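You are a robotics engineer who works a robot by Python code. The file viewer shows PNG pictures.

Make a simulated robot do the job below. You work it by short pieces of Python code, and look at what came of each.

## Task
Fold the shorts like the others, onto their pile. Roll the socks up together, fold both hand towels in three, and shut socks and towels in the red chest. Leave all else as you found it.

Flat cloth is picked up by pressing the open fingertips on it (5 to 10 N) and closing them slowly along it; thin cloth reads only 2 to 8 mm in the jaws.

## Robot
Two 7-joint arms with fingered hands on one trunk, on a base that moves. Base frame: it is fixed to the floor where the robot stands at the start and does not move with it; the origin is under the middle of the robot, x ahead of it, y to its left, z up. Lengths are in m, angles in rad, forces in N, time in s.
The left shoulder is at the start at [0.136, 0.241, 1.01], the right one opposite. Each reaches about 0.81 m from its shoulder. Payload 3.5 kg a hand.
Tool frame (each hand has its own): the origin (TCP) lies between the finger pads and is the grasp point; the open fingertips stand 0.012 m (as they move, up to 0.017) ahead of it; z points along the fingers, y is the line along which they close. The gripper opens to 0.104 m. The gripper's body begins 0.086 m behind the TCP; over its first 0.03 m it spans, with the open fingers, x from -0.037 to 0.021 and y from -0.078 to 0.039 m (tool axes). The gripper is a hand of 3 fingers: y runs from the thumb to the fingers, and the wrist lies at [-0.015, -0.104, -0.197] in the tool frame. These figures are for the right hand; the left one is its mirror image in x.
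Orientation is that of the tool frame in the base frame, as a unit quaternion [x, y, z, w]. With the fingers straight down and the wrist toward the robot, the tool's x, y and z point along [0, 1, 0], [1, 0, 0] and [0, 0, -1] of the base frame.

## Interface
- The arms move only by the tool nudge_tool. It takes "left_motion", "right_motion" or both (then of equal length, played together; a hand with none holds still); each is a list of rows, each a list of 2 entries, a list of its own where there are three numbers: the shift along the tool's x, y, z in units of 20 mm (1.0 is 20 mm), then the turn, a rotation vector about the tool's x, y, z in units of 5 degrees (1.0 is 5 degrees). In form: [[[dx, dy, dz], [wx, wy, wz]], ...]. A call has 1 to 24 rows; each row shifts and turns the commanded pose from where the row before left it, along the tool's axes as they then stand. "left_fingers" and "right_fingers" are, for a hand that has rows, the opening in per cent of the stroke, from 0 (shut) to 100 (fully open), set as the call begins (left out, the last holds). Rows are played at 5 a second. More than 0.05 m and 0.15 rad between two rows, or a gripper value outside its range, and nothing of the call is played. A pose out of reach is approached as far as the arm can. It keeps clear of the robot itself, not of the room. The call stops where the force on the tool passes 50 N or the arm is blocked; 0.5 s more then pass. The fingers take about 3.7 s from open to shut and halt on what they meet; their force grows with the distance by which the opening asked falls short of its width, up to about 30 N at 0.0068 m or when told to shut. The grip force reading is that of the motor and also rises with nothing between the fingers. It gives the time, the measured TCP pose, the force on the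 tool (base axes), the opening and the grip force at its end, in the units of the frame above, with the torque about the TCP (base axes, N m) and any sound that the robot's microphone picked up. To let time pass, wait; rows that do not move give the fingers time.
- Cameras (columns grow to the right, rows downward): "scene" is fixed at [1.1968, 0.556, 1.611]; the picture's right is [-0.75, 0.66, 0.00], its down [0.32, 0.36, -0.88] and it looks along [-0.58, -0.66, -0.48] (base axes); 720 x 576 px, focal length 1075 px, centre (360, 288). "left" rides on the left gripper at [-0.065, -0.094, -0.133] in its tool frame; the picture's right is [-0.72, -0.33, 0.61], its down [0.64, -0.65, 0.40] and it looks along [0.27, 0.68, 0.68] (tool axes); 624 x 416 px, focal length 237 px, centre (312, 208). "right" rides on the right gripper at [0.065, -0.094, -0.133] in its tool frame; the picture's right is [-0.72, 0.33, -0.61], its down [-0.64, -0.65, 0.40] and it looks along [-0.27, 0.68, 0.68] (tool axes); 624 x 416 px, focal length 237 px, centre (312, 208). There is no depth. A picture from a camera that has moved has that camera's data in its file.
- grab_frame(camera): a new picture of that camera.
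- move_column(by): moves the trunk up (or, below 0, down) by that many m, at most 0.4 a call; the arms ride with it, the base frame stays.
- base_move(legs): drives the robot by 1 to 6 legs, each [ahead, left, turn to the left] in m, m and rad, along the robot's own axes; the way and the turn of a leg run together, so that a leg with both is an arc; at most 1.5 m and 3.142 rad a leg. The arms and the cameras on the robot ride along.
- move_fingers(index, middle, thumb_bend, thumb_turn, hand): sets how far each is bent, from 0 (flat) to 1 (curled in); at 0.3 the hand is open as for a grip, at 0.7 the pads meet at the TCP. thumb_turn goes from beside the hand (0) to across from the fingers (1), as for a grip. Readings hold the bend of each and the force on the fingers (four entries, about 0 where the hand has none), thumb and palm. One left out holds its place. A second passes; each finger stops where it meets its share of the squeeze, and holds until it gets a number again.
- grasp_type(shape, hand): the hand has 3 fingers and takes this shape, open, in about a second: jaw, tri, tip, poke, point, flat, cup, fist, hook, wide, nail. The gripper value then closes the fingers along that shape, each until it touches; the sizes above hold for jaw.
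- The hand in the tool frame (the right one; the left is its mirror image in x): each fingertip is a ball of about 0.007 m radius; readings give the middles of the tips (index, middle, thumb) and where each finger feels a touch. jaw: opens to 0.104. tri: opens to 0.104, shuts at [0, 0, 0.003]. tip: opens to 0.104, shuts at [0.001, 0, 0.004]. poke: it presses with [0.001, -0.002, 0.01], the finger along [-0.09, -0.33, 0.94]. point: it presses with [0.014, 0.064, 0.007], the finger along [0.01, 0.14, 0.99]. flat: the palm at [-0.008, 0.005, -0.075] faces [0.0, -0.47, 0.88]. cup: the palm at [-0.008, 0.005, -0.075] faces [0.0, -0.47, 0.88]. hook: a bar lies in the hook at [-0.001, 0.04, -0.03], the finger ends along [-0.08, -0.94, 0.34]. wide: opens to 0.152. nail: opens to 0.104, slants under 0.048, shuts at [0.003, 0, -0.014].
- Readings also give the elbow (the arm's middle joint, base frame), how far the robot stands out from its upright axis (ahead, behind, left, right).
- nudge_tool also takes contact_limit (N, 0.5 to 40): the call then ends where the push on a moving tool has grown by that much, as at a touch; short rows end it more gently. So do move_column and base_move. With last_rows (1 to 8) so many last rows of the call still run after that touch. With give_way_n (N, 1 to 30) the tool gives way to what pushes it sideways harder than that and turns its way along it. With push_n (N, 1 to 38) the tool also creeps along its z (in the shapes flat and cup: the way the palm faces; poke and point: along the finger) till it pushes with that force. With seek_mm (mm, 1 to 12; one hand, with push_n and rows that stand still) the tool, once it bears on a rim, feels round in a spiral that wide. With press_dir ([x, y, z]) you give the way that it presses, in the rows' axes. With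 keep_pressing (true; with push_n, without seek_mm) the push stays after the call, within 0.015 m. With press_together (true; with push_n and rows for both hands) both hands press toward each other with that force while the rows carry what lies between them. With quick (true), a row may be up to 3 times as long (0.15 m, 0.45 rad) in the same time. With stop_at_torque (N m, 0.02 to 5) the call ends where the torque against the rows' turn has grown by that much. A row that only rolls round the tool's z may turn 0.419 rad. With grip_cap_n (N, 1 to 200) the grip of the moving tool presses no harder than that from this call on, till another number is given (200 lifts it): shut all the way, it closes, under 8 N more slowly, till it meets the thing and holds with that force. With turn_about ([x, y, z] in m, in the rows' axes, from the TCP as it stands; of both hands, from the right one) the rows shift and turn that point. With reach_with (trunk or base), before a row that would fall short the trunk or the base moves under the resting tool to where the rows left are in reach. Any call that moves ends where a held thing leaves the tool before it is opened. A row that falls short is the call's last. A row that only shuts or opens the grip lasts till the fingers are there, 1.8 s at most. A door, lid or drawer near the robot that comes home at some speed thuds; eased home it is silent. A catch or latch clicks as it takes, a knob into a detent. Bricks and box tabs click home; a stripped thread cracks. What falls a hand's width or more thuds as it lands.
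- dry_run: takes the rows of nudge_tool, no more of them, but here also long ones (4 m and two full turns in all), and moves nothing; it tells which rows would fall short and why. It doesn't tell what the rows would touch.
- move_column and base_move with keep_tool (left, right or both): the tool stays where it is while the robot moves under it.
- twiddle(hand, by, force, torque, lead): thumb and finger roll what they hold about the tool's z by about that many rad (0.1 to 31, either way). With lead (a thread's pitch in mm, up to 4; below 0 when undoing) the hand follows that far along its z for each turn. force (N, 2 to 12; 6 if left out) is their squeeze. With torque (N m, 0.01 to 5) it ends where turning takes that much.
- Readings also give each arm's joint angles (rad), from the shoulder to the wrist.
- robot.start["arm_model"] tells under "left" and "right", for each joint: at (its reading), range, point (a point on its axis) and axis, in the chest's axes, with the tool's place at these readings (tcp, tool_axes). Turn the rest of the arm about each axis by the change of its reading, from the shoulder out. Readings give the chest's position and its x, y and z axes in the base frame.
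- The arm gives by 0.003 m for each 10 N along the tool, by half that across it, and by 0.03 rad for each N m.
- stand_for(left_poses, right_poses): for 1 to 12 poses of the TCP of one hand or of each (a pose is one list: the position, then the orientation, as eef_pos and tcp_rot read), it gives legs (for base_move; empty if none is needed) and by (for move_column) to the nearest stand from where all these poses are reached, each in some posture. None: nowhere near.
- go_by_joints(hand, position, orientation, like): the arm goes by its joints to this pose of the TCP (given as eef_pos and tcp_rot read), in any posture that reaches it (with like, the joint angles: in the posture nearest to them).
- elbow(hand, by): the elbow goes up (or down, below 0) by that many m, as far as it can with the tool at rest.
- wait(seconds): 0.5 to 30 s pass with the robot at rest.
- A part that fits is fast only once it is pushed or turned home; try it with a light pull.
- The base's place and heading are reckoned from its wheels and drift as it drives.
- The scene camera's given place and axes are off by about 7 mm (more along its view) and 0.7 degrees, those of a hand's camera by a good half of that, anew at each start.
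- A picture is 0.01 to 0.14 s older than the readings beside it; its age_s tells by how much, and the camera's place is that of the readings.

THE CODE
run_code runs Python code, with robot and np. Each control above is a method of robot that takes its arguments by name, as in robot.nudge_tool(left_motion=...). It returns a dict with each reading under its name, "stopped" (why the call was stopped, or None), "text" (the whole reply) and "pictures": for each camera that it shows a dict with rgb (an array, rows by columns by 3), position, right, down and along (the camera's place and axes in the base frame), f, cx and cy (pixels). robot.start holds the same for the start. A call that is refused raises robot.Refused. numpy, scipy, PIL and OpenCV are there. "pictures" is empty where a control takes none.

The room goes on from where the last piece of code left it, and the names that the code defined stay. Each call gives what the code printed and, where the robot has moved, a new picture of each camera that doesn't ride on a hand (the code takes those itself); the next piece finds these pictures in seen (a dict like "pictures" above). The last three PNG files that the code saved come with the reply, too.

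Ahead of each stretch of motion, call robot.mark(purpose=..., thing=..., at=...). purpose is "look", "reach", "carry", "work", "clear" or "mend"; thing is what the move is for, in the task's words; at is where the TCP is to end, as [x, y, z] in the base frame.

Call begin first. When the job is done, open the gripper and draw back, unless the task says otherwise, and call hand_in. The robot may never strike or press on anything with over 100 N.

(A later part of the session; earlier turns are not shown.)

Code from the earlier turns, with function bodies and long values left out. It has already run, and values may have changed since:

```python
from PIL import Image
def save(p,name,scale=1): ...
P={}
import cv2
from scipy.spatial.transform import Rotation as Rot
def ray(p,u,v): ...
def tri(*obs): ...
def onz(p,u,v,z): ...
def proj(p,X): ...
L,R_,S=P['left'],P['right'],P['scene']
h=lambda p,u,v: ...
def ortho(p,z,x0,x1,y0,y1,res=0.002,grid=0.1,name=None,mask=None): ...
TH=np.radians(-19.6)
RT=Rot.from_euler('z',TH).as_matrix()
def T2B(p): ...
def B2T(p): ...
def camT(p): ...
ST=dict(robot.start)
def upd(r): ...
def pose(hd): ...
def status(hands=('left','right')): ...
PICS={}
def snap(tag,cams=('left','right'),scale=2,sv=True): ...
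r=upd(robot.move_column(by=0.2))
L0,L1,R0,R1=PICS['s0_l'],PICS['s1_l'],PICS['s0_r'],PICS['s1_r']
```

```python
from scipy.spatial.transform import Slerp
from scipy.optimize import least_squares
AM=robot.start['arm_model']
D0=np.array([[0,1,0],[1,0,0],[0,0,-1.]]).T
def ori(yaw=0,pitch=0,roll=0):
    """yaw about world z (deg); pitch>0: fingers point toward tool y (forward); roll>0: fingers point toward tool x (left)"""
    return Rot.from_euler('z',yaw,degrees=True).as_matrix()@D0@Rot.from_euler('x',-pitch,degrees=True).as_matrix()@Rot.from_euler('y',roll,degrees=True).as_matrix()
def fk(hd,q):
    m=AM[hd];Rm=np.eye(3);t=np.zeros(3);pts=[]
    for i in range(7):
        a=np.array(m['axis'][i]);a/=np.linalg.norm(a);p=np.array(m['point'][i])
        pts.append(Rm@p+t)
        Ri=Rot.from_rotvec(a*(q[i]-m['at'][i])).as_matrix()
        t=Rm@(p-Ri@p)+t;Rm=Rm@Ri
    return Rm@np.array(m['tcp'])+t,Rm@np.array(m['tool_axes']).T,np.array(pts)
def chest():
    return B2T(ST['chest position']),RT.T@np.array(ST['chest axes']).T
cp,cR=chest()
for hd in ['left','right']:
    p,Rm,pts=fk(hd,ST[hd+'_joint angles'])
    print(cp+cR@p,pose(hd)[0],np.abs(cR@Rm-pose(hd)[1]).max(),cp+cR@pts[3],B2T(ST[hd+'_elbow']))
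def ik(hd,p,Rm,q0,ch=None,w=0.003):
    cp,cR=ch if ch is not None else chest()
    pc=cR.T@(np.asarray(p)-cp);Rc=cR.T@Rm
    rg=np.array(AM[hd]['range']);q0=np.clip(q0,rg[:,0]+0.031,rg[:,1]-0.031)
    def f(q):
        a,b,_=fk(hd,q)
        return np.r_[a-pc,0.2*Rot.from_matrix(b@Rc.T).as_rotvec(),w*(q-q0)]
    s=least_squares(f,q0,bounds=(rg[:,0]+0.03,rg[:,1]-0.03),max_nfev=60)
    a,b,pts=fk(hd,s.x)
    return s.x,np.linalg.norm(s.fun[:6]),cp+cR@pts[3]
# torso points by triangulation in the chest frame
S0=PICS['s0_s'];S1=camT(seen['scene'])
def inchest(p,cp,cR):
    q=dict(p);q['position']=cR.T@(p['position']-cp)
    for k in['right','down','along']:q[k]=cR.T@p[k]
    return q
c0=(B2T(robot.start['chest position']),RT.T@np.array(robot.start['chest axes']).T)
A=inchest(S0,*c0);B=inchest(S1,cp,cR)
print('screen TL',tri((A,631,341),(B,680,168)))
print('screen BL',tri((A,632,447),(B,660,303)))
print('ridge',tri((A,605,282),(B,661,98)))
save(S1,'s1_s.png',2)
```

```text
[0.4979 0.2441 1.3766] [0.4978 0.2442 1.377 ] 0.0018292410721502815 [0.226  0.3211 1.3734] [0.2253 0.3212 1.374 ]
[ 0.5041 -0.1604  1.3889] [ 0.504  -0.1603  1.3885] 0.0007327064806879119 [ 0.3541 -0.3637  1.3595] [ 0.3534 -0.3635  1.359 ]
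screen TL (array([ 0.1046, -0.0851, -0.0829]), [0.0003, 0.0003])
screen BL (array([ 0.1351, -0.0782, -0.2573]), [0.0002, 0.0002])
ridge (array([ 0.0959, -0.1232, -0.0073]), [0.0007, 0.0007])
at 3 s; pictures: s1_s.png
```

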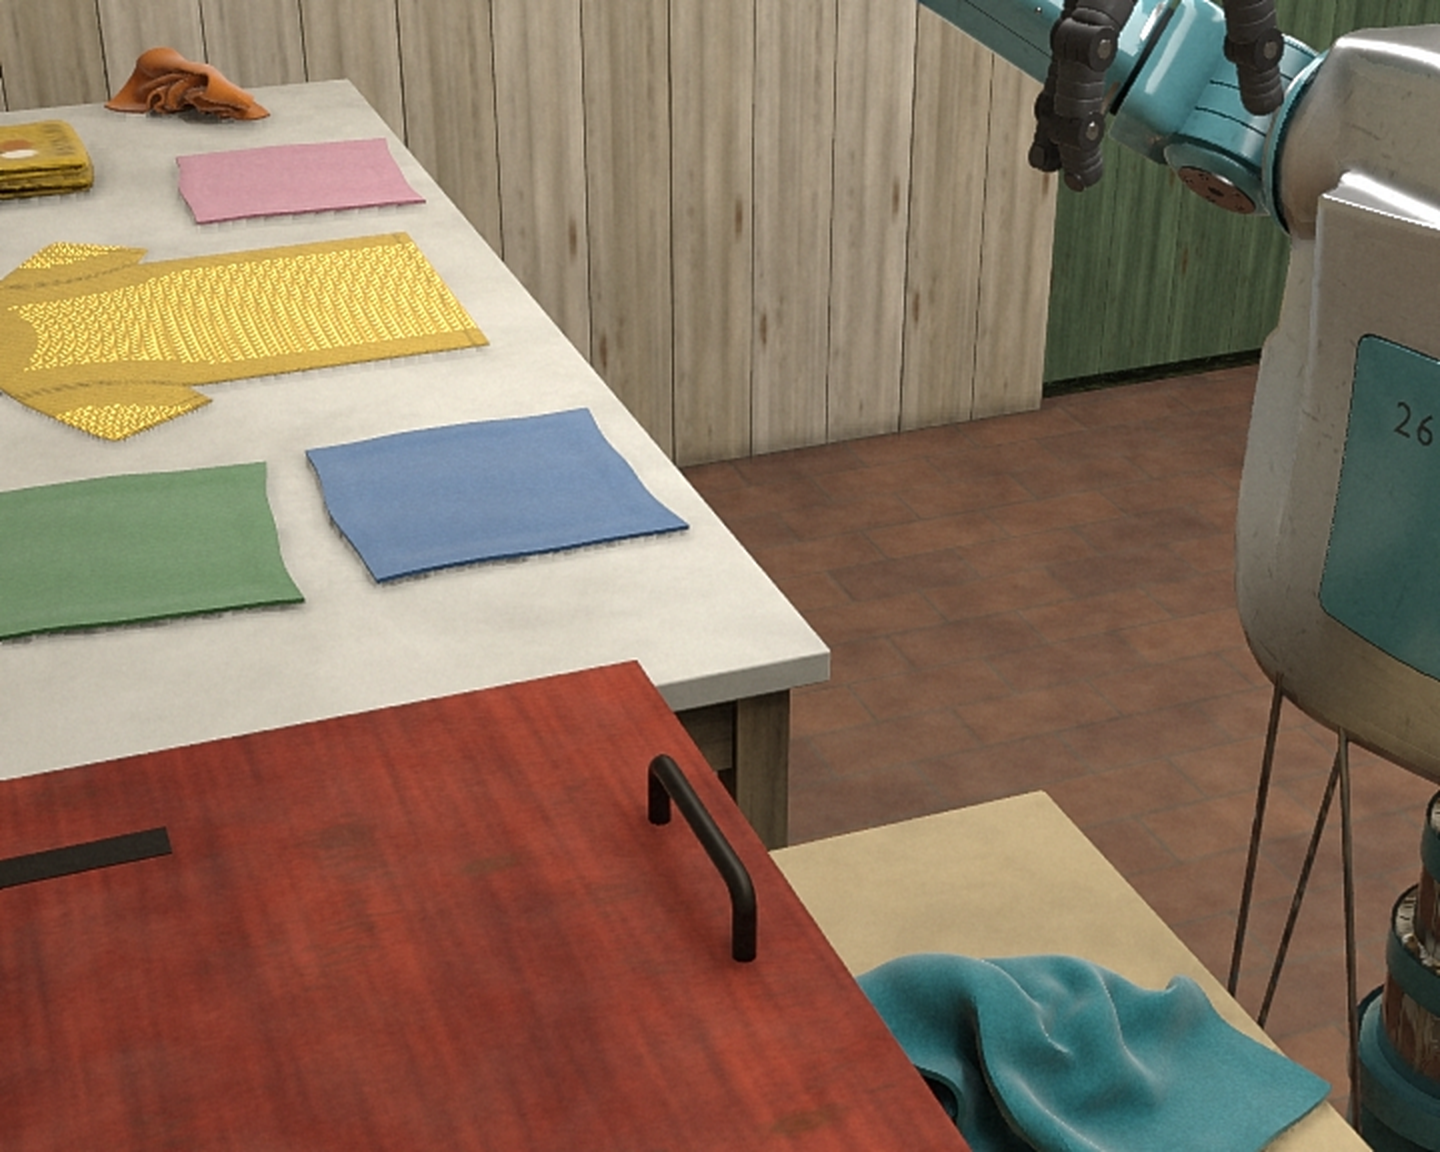

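```python
from scipy.interpolate import PchipInterpolator, CubicSpline
from scipy.spatial.transform import RotationSpline
CAM={}
for hd,key in(('left','s1_l'),('right','s1_r')):
    p,Rm=pose(hd);c=PICS[key]
    CAM[hd]=dict(position=Rm.T@(c['position']-p),right=Rm.T@c['right'],down=Rm.T@c['down'],along=Rm.T@c['along'])
def cam_at(hd,p,Rm):
    c=CAM[hd]
    return dict(position=np.asarray(p)+Rm@c['position'],right=Rm@c['right'],down=Rm@c['down'],along=Rm@c['along'],f=236.9,cx=312.,cy=208.)
MASK=np.array([(0,355),(160,400),(230,365),(370,330),(460,303),(520,318),(630,385),(600,440),(600,470),(640,540),(755,660),(760,700),(730,705),(660,670),(570,610),(445,540),(410,620),(290,720),(235,832),(0,832)])/2
def rect(u0,u1,v0,v1,z): return [(u0,v0,z),(u0,v1,z),(u1,v1,z),(u1,v0,z)]
WORLD={'table':(rect(.305,1.01,-.11,1.74,.8),(200,170,110)),'floor':(rect(-.25,.3,.4,1.7,0),(150,80,60)),
 'shorts':([(.375,.68,.8),(.375,1.3,.8),(.85,1.19,.8),(.85,.8,.8)],(0,160,0)),'pile':(rect(.72,.98,1.38,1.7,.83),(255,0,255)),
 'socks':(rect(.33,.7,1.34,1.7,.8),(0,0,255)),'towel':(rect(.35,.8,.37,.645,.8),(255,255,255)),'chest':(rect(.6,.99,-.095,.33,.975),(255,0,0))}
def preview(hd,p,Rm,world=None):
    c=cam_at(hd,p,Rm);im=np.full((416,624,3),40,np.uint8)
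    for k,(poly,col) in (world or WORLD).items():
        poly=np.array(poly,float)
        pts=np.concatenate([np.linspace(poly[i],poly[(i+1)%len(poly)],80) for i in range(len(poly))])
        uv,d=proj(c,pts)
        for a,b in zip(uv,d):
            if b>0.02 and abs(a).max()<2000: cv2.circle(im,(int(a[0]),int(a[1])),1,col,-1)
    m=MASK.copy()
    if hd=='right': m[:,0]=624-m[:,0]
    ov=im.copy();cv2.fillPoly(ov,[m.astype(np.int32)],(120,120,120))
    return cv2.addWeighted(im,0.4,ov,0.6,0)
def path(hd,wps,n=None,step=0.03,astep=0.11,start=None,ease=True):
    """smooth path through waypoints [(p,R),...] from the present pose; returns list of poses"""
    p0,R0=start if start is not None else pose(hd)
    Ps=[np.asarray(p0,float)];Rs=[R0]
    for p,Rm in wps:
        Ps.append(np.asarray(p,float) if p is not None else Ps[-1]);Rs.append(Rm if Rm is not None else Rs[-1])
    Ps=np.array(Ps);RR=Rot.from_matrix(np.array(Rs))
    seg=np.maximum(np.linalg.norm(np.diff(Ps,axis=0),axis=1)/step,(RR[:-1].inv()*RR[1:]).magnitude()/astep)+1e-6
    s=np.r_[0,np.cumsum(seg)]
    if n is None: n=max(1,int(np.ceil(s[-1]*(1.2 if ease else 1))))
    t=np.arange(1,n+1)/n
    if ease and n>3:
        w=np.minimum(1,np.minimum(np.arange(1,n+1),np.arange(n,0,-1))/max(1.,n/6.+0.5));t=np.cumsum(w)/w.sum()
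    t=np.clip(t*s[-1],0,s[-1])
    pp=PchipInterpolator(s,Ps)(t);rr=Slerp(s,RR)(t).as_matrix()
    return list(zip(pp,rr))
def torows(hd,ps,start=None):
    p,Rm=start if start is not None else pose(hd);rows=[]
    for q,Q in ps:
        rows.append([(Rm.T@(q-p)/0.02).tolist(),(Rot.from_matrix(Rm.T@Q).as_rotvec()/np.radians(5)).tolist()]);p,Rm=q,Q
    return rows
def simpath(hd,ps,q=None,ch=None,every=1,pr=True):
    q=np.array(ST[hd+'_joint angles']) if q is None else q;worst=0;ez=9
    for i,(p,Rm) in enumerate(ps):
        q,e,el=ik(hd,p,Rm,q,ch);worst=max(worst,e);ez=min(ez,el[2])
        if pr and (i%every==0 or i==len(ps)-1): print(i,p.round(3),q.round(2),round(e,4),el.round(2))
    return q,worst,ez
def dry(l=None,r=None):
    kw={}
    if l is not None: kw['left_motion']=torows('left',l)
    if r is not None: kw['right_motion']=torows('right',r)
    print(robot.dry_run(**kw)['text'])
ims=[]
for p,Rm in [((0.25,0.45,1.25),ori(45,-20,0)),((0.25,0.45,1.25),ori(70,-10,0)),((0.3,0.4,1.25),ori(30,-35,0)),((0.25,0.45,1.25),ori(90,0,0))]:
    ims.append(preview('left',p,Rm));print(ik('left',p,Rm,np.array(ST['left_joint angles'])))
Image.fromarray(np.vstack([np.hstack(ims[:2]),np.hstack(ims[2:])])).save('pv.png')
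```

```text
(array([ 2.4533,  1.1226, -1.6215,  1.8315,  1.79  , -1.9771,  1.1461]), np.float64(0.0001177828268873196), array([-0.0012,  0.5302,  1.3223]))
(array([ 2.7035,  1.0633, -1.905 ,  1.9684,  1.738 , -1.9771,  1.6325]), np.float64(0.00015053014878822437), array([-0.0133,  0.5164,  1.3547]))
(array([ 2.3252,  0.8446, -1.6312,  1.5183,  1.9625, -1.9771,  0.9226]), np.float64(8.865245861085868e-05), array([0.0782, 0.5023, 1.3453]))
(array([ 2.8819,  0.8718, -2.1878,  2.0112,  1.7697, -1.9771,  2.0181]), np.float64(0.00015577229253198246), array([-0.0057,  0.4823,  1.4059]))
at 3 s; pictures: pv.png
```

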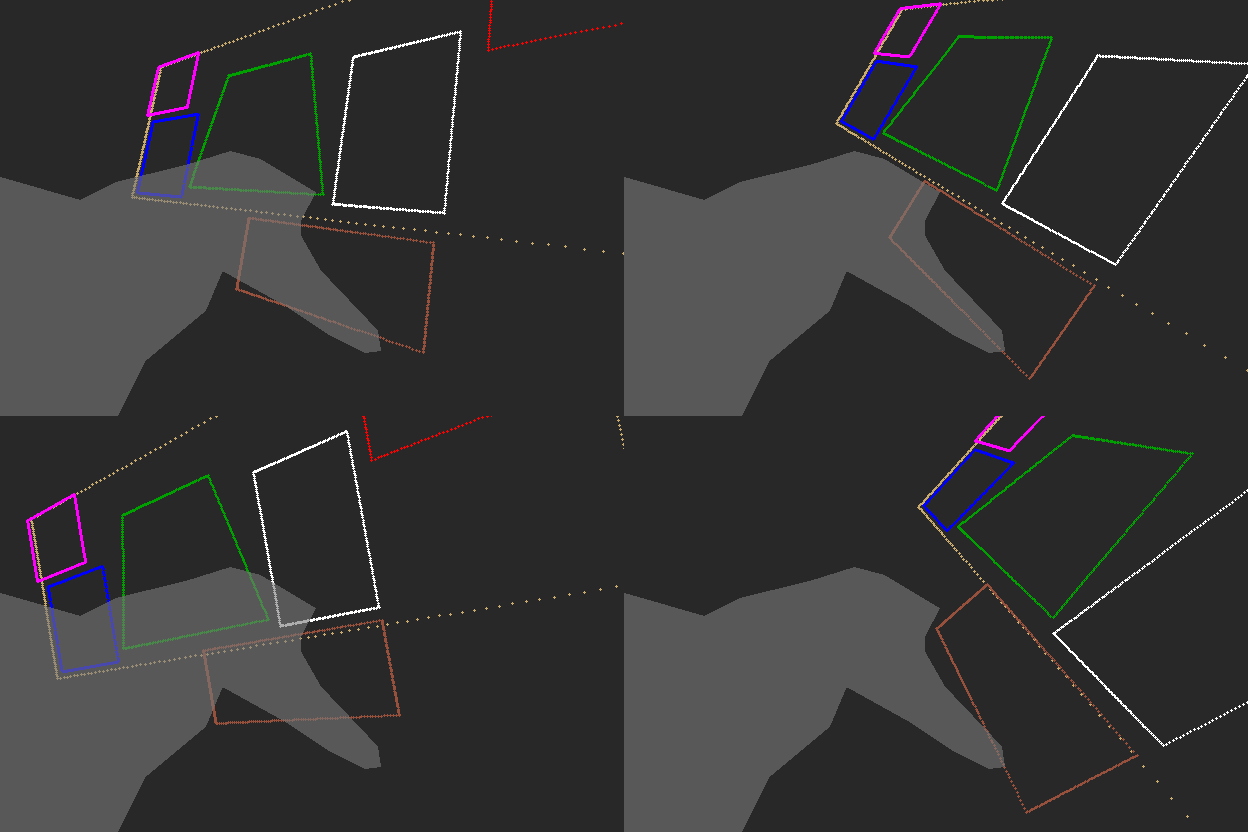

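```python
def play(l=None,r=None,lf=None,rf=None,verbose=False,**kw):
    """play pose lists; splits in calls of up to 24 rows"""
    n=max(len(l or []),len(r or []))
    if l: l=l+[l[-1]]*(n-len(l))
    if r: r=r+[r[-1]]*(n-len(r))
    rl=torows('left',l) if l else None;rr=torows('right',r) if r else None
    k=int(np.ceil(n/24));idx=np.linspace(0,n,k+1).round().astype(int)
    for a,b in zip(idx[:-1],idx[1:]):
        args=dict(kw)
        if rl: args['left_motion']=rl[a:b]
        if rr: args['right_motion']=rr[a:b]
        if a==0:
            if lf is not None: args['left_fingers']=lf
            if rf is not None: args['right_fingers']=rf
        res=upd(robot.nudge_tool(**args))
        if verbose: print(res['text'])
        else:
            ex=[ln for ln in res['text'].split('\n') if not any(ln.startswith(s) for s in('t:','left_','right_','trunk travel','robot x','stands out','chest '))]
            if ex: print('>>',' | '.join(ex))
        if res['stopped']: print('STOPPED',res['stopped']);break
    return res
def mark(purpose,thing,at): robot.mark(purpose=purpose,thing=thing,at=[float(x) for x in T2B(at)])
pl=path('left',[((0.26,0.45,1.2),ori(70,-5,0))],step=0.04,astep=0.11)
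simpath('left',pl,every=3);dry(l=pl)
mark('look','pile of shorts and the way there',pl[-1][0])
play(l=pl);status()
L2,=snap('s2',('left',))
ortho(L2,0.80,0.2,1.2,0.2,2.0,0.0014,name='oL.png');
```

```text
0 [0.487 0.253 1.369] [ 2.15  0.09 -0.93  0.99  1.03 -1.98  0.76] 0.0 [0.22 0.34 1.37]
3 [0.416 0.315 1.316] [ 2.22  0.48 -1.27  1.51  1.4  -1.98  1.23] 0.0 [0.16 0.44 1.36]
6 [0.342 0.379 1.261] [ 2.31  0.8  -1.47  1.87  1.54 -1.98  1.55] 0.0 [0.09 0.49 1.35]
9 [0.271 0.441 1.208] [ 2.44  1.08 -1.71  2.11  1.58 -1.98  1.73] 0.0 [0.01 0.53 1.33]
10 [0.26 0.45 1.2 ] [ 2.47  1.12 -1.76  2.14  1.57 -1.98  1.75] 0.0 [0.   0.53 1.32]
every row is in reach
left fingertips at the last pose, as now bent (base frame): [[0.437, 0.378, 1.194], [0.424, 0.389, 1.193], [0.358, 0.292, 1.205]]
>> left joints allow a turn about the tool's z of: [3.491, -1.396]
t 5.4 stopped None
left p [0.2589 0.4504 1.2017] y [ 0.34  0.94 -0.09] z [-0.03 -0.08 -1.  ] F [ 0.5 -0.2  1. ] gap 0.1037 gf 0.1 elb [-0.    0.53  1.33] q [ 2.51  1.12 -1.8   2.14  1.58 -1.96  1.75]
right p [ 0.5036 -0.1605  1.3894] y [0.94 0.33 0.  ] z [ 0.  0. -1.] F [-0.2 -0.1 -0.1] gap 0.1037 gf 0.0 elb [ 0.35 -0.36  1.36] q [ 2.41  0.91 -1.2   1.52 -1.54  2.   -2.51]
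base [0.0007 0.0007] 0.34 chest [0.0401 0.0143 1.2176] out [0.5, 0.24, 0.57, 0.53] travel [-0.311, 0.443]
at 5 s; pictures: scene, s2_l.png, oL.png
```

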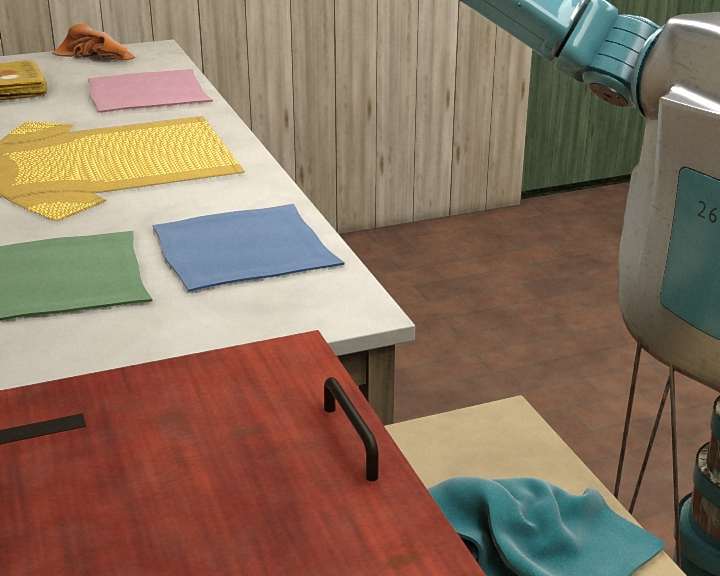

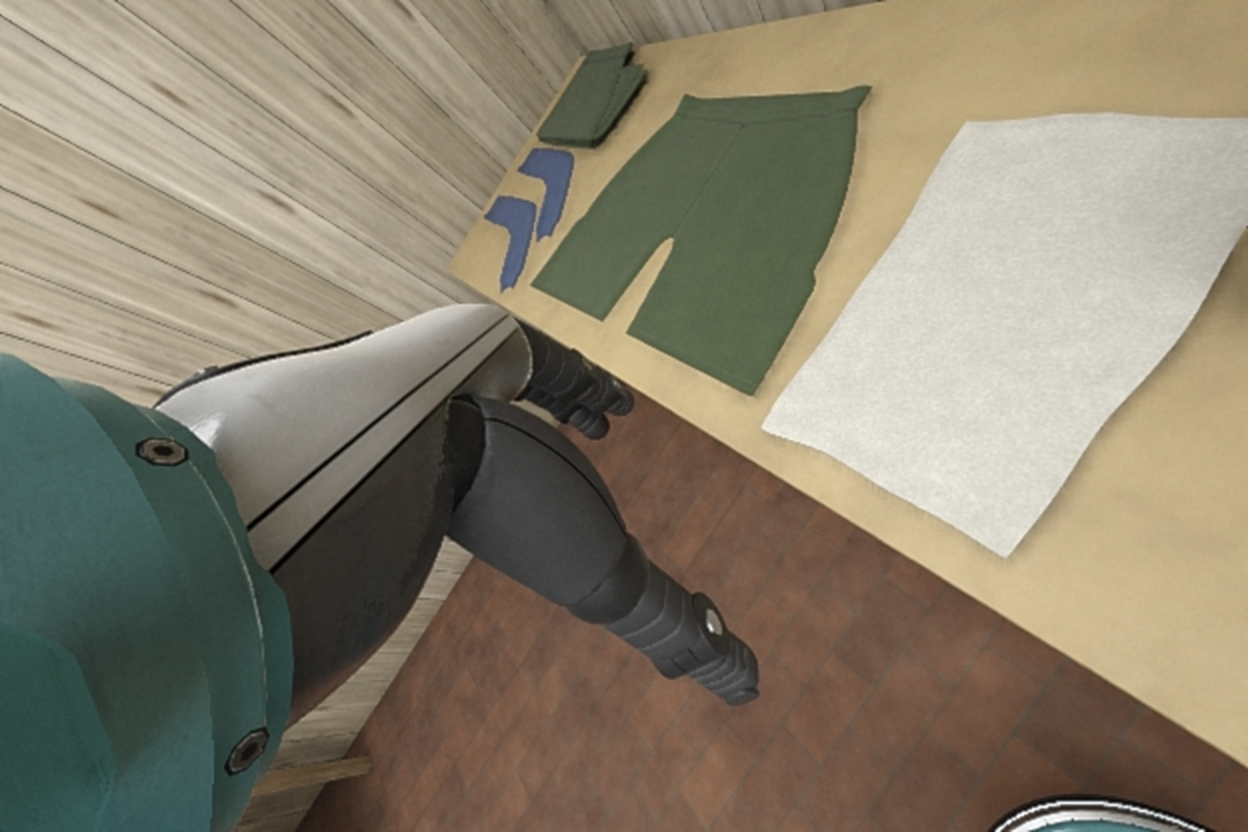

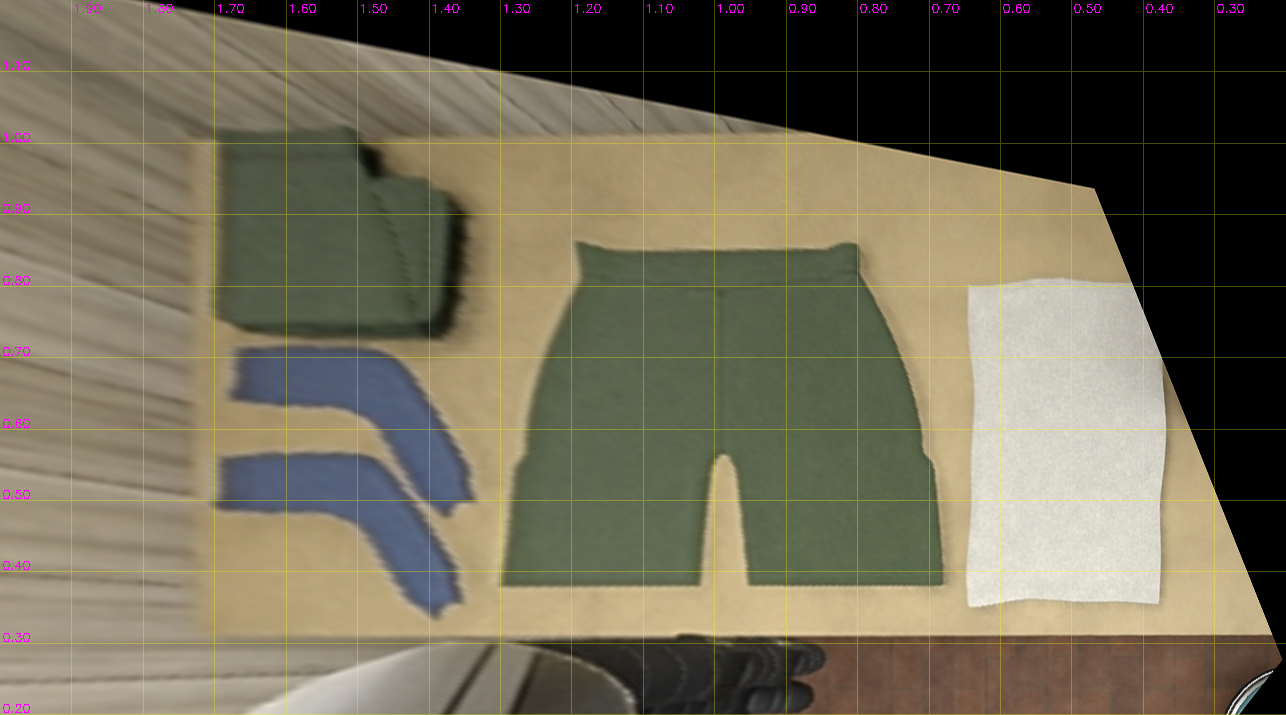

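```python
print('wall foot',onz(L2,470/2,560/2,0),onz(L2,400/2,670/2,0),onz(L2,300/2,825/2,0),'leg',onz(L2,368/2,766/2,0))
print('base rim',[onz(L2,u/2,v/2,0.25) for u,v in[(1000,820),(1080,795),(1200,825)]])
def crop(p,x0,y0,x1,y1,s,name):
    im=Image.fromarray(p['rgb'][y0:y1,x0:x1]).resize(((x1-x0)*s,(y1-y0)*s),Image.BICUBIC);im.save(name)
crop(L2,215,10,345,150,8,'c1.png')
ortho(L2,0.0,-1.0,0.9,0.0,2.4,0.003,name='oF.png');
```

```text
wall foot [-0.6721  1.8826  0.    ] [-1.2487  1.8733  0.    ] [-2.0844  1.8676  0.    ] leg [-1.5843  1.7127  0.    ]
base rim [array([0.0626, 0.2337, 0.25  ]), array([0.169 , 0.1847, 0.25  ]), array([0.2348, 0.0887, 0.25  ])]
at 5 s; pictures: c1.png, oF.png
```

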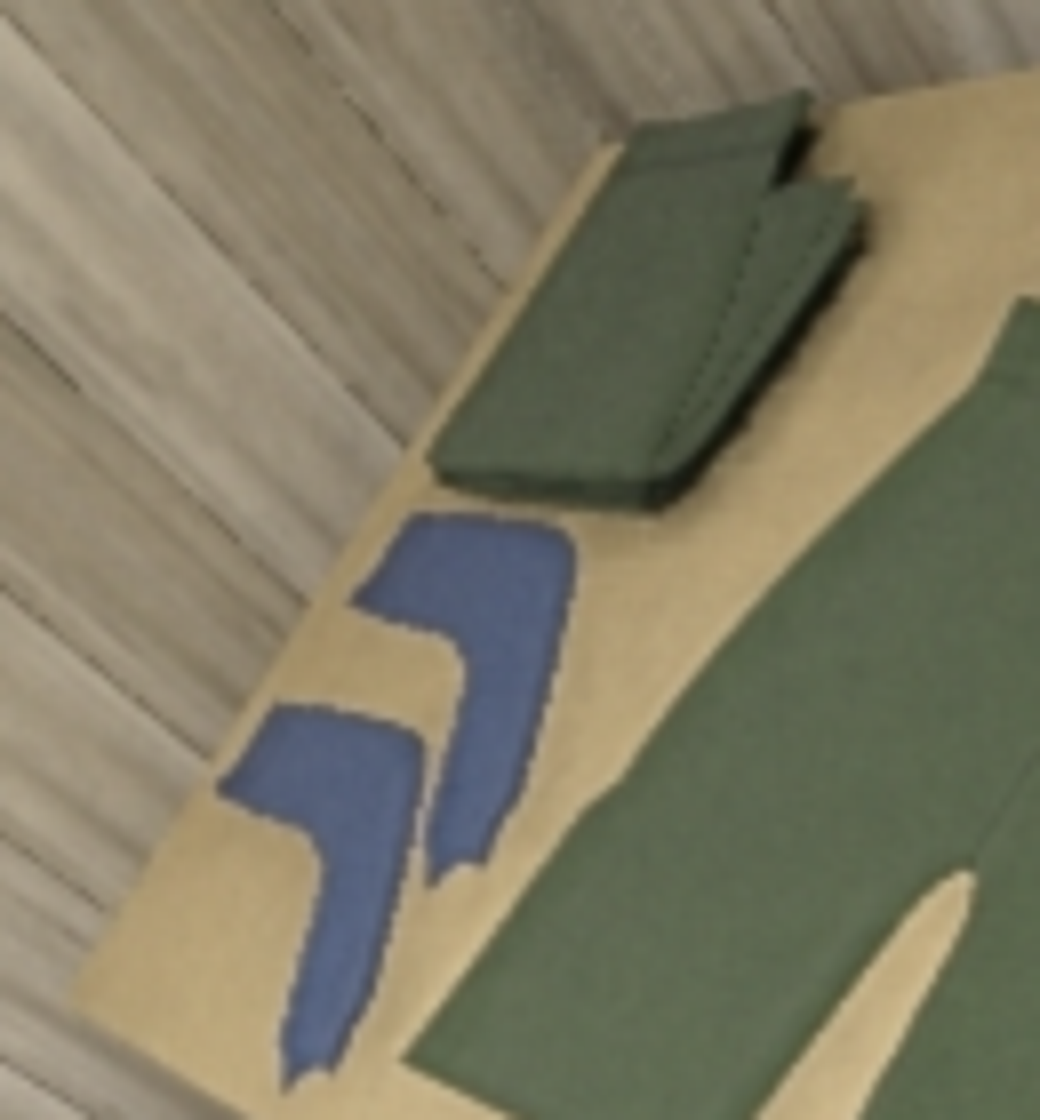

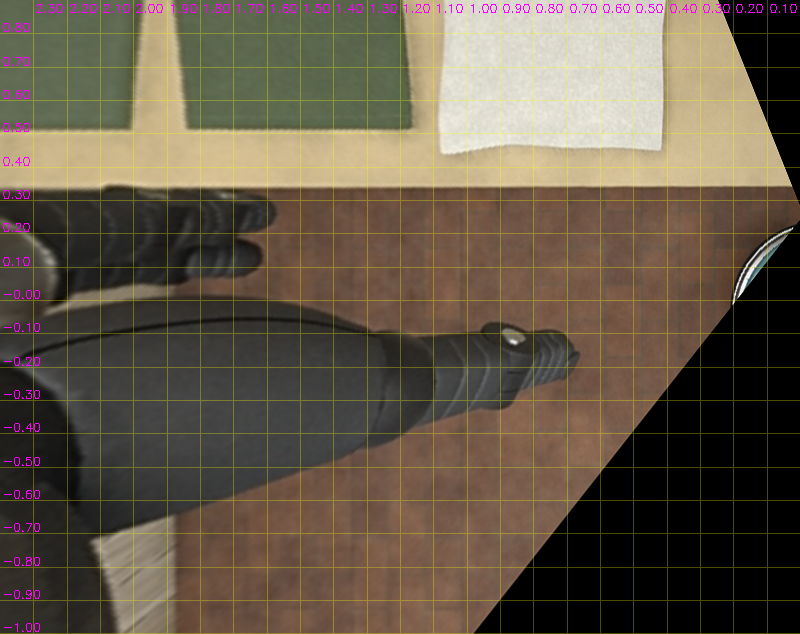

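```python
def chest_at(ub,vb,hdg,zc):
    pit=np.radians(max(0,19.0-61*(zc-1.017)));Rz=Rot.from_euler('z',hdg,degrees=True).as_matrix()
    return np.array([ub,vb,0])+Rz@np.array([0.36*np.sin(pit),0,zc]),Rz@Rot.from_euler('y',pit).as_matrix()
QN=np.array([0.9,0.6,-0.7,1.2,0.8,-0.8,0.3])
def best(hd,p,Rm,ch,q0=QN):
    q,e,el=ik(hd,p,Rm,q0,ch,w=0.002)
    pc=ch[1].T@(np.asarray(p)-ch[0]);wr=fk(hd,q)[2][5]
    return f"{hd[0]} e={e:.3f} q={q.round(2)} elb={el.round(2)} wrist_ch={wr.round(2)}"
for zc in [1.217,1.15]:
  for hdg,v1,v2 in [(35,0.95,0.58),(45,0.92,0.55)]:
    print('zc',zc,'hdg',hdg)
    c1=chest_at(0.11,v1,hdg,zc);c2=chest_at(0.11,v2,hdg,zc)
    print(' start',best('right',(0.825,1.175,0.81),ori(50),c1));print('      ',best('left',(0.40,1.28,0.81),ori(-50),c1))
    print(' end  ',best('right',(0.825,0.81,0.82),ori(60,-15),c2));print('      ',best('left',(0.40,0.70,0.82),ori(-80,-20),c2))
print('corner of walls',[ (lambda o,d:(o+d*(1.88-o[1])/d[1]))(*ray(L2,u/2,v/2)) for u,v in[(560,10),(585,45)]])
```

```text
zc 1.217 hdg 35
 start r e=0.008 q=[ 1.25  0.11 -0.7   0.21  0.92 -0.64 -0.36] elb=[0.54 0.94 1.11] wrist_ch=[ 0.58 -0.27 -0.14]
       l e=0.000 q=[ 0.76  0.64 -0.98  1.7   1.29 -1.1  -0.75] elb=[0.07 1.41 1.02] wrist_ch=[ 0.41  0.21 -0.16]
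 end   r e=0.042 q=[ 1.32  0.09 -0.85  0.2   0.99 -0.84 -0.44] elb=[0.54 0.58 1.12] wrist_ch=[ 0.59 -0.25 -0.11]
       l e=0.000 q=[ 1.01  0.06 -1.45  1.68  1.03 -1.42 -0.48] elb=[0.22 0.94 1.03] wrist_ch=[ 0.31 -0.05 -0.14]
zc 1.217 hdg 45
 start r e=0.000 q=[ 1.1   0.4  -0.75  0.6   0.86 -0.76 -0.07] elb=[0.57 0.9  1.07] wrist_ch=[ 0.56 -0.35 -0.14]
       l e=0.000 q=[ 0.86  0.38 -0.96  1.42  1.31 -1.23 -0.97] elb=[0.07 1.35 1.01] wrist_ch=[ 0.46  0.15 -0.16]
 end   r e=0.026 q=[ 1.31  0.24 -0.72  0.2   0.92 -0.9  -0.43] elb=[0.56 0.59 1.12] wrist_ch=[ 0.58 -0.34 -0.11]
       l e=0.000 q=[ 1.02 -0.06 -1.45  1.52  1.08 -1.44 -0.68] elb=[0.18 0.9  1.03] wrist_ch=[ 0.32 -0.08 -0.14]
zc 1.15 hdg 35
 start r e=0.000 q=[ 1.21  0.37 -0.8   0.89  0.81 -0.97  0.05] elb=[0.58 0.88 1.01] wrist_ch=[ 0.57 -0.27 -0.04]
       l e=0.000 q=[ 0.88  0.72 -0.93  1.95  1.31 -1.2  -0.55] elb=[0.08 1.44 0.97] wrist_ch=[ 0.39  0.21 -0.07]
 end   r e=0.013 q=[ 1.5   0.09 -0.78  0.2   0.93 -1.06 -0.43] elb=[0.57 0.6  1.09] wrist_ch=[ 0.6  -0.26  0.  ]
       l e=0.000 q=[ 1.17  0.05 -1.41  1.87  1.12 -1.56 -0.3 ] elb=[0.26 0.96 0.98] wrist_ch=[ 0.28 -0.05 -0.06]
zc 1.15 hdg 45
 start r e=0.000 q=[ 1.1   0.6  -0.75  1.09  0.8  -1.01  0.18] elb=[0.61 0.86 1.  ] wrist_ch=[ 0.53 -0.35 -0.04]
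       l e=0.000 q=[ 0.99  0.47 -0.96  1.69  1.34 -1.31 -0.75] elb=[0.07 1.38 0.96] wrist_ch=[ 0.44  0.15 -0.06]
 end   r e=0.000 q=[ 1.4   0.34 -0.73  0.45  0.91 -1.18 -0.31] elb=[0.6  0.58 1.06] wrist_ch=[ 0.59 -0.35 -0.  ]
       l e=0.000 q=[ 1.18 -0.07 -1.41  1.71  1.16 -1.56 -0.51] elb=[0.22 0.93 0.99] wrist_ch=[ 0.29 -0.08 -0.06]
corner of walls [array([1.1163, 1.88  , 0.8572]), array([1.1182, 1.88  , 0.7468])]
at 5 s; pictures: none, as the robot has not moved
```

```python
pts={}
for nm,a,b in [('corner',(1215,890),(1255,640)),('rod1',(1240,925),(1280,675)),('rod3',(1302,995),(1345,735)),('side',(1187,640),(1262,345)),('side2',(1190,800),(1237,540))]:
    x,e=tri(h(A,*a),h(B,*b));pts[nm]=x
    print(nm,x,e,[ (lambda c:(c[0]+c[1]@x).round(3))(chest_at(0.11,0,40,zc)) for zc in (1.217,1.15,1.1)])
def qT2B(p,Rm): return [float(x) for x in T2B(p)]+[float(x) for x in Rot.from_matrix(RT@Rm).as_quat()]
r=robot.stand_for(left_poses=[qT2B((0.40,1.28,0.81),ori(-50))],right_poses=[qT2B((0.825,1.175,0.81),ori(50))]);print(r['text'])
```

```text
corner [ 0.111  -0.1438 -0.3263] [0.0014, 0.0014] [array([ 0.29 , -0.037,  0.88 ]), array([ 0.291, -0.036,  0.809]), array([ 0.291, -0.036,  0.757])]
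rod1 [ 0.1192 -0.1168 -0.3375] [0.0014, 0.0014] [array([ 0.278, -0.012,  0.868]), array([ 0.278, -0.011,  0.796]), array([ 0.278, -0.012,  0.744])]
rod3 [ 0.1412 -0.0495 -0.3404] [0.0006, 0.0006] [array([0.251, 0.054, 0.862]), array([0.251, 0.054, 0.789]), array([0.25 , 0.053, 0.736])]
side [ 0.0573 -0.1879 -0.1418] [0.0002, 0.0002] [array([ 0.294, -0.091,  1.069]), array([ 0.306, -0.081,  1.   ]), array([ 0.314, -0.074,  0.949])]
side2 [ 0.0876 -0.1783 -0.2731] [0.0006, 0.0006] [array([ 0.299, -0.074,  0.935]), array([ 0.303, -0.071,  0.865]), array([ 0.306, -0.069,  0.814])]
legs: [[0.525, 0.825, 0.0], [0.0, 0.0, 0.524]]
by: 0.0
at 5 s; pictures: scene
```

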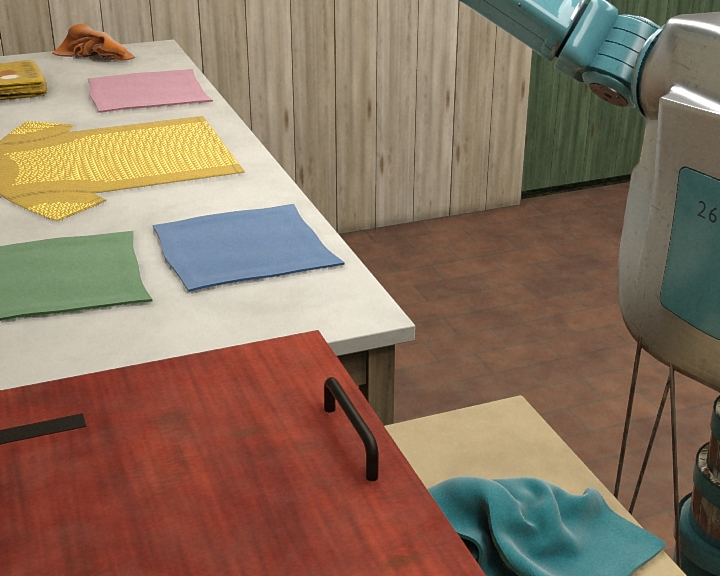

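```python
def basepose():
    b=ST['robot x, y, heading'];p=B2T([b[0],b[1],0]);return p[0],p[1],np.degrees(b[2]-TH)
def extra(res):
    ex=[ln for ln in res['text'].split('\n') if not any(ln.startswith(s) for s in('t:','left_','right_','trunk travel','robot x','stands out','chest '))]
    if ex: print('>>',' | '.join(ex))
def drive(u,v,hdg=None,turn_first=True,**kw):
    u0,v0,h0=basepose();hdg=h0 if hdg is None else hdg
    dh=np.radians(hdg-h0);a=np.radians(hdg if turn_first else h0)
    d=np.array([[np.cos(a),np.sin(a)],[-np.sin(a),np.cos(a)]])@np.array([u-u0,v-v0])
    tr=[[float(d[0]),float(d[1]),0.]] if np.linalg.norm(d)>0.003 else []
    ro=[[0.,0.,float(dh)]] if abs(dh)>0.01 else []
    legs=ro+tr if turn_first else tr+ro
    print('legs',legs)
    res=upd(robot.base_move(legs=legs,**kw));extra(res);return res
mark('reach','shorts',(0.825,1.175,0.81))
drive(0.10,0.95,42);status()
L3,R3=snap('s3')
ortho(R3,0.80,0.25,1.15,0.6,1.9,0.001,name='oR.png');
```

```text
legs [[0.0, 0.0, 0.39295375244672975], [0.7090040390078636, 0.6390476684929091, 0.0]]
t 11.8 stopped None
left p [0.152  1.4402 1.2016] y [-0.04  1.   -0.08] z [ 0.   -0.08 -1.  ] F [ 0.  -0.3  0.1] gap 0.1037 gf 0.0 elb [-0.12  1.41  1.33] q [ 2.51  1.12 -1.8   2.14  1.58 -1.96  1.75]
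right p [0.6116 0.9696 1.3894] y [0.74 0.67 0.  ] z [ 0.  0. -1.] F [ 0.  -0.3  0.1] gap 0.1037 gf 0.1 elb [0.55 0.72 1.36] q [ 2.41  0.91 -1.2   1.52 -1.54  2.   -2.51]
base [0.0852 0.9238] 0.735 chest [0.1165 0.9535 1.2176] out [0.5, 0.24, 0.57, 0.53] travel [-0.312, 0.442]
at 12 s; pictures: scene, s3_l.png, s3_r.png, oR.png
```

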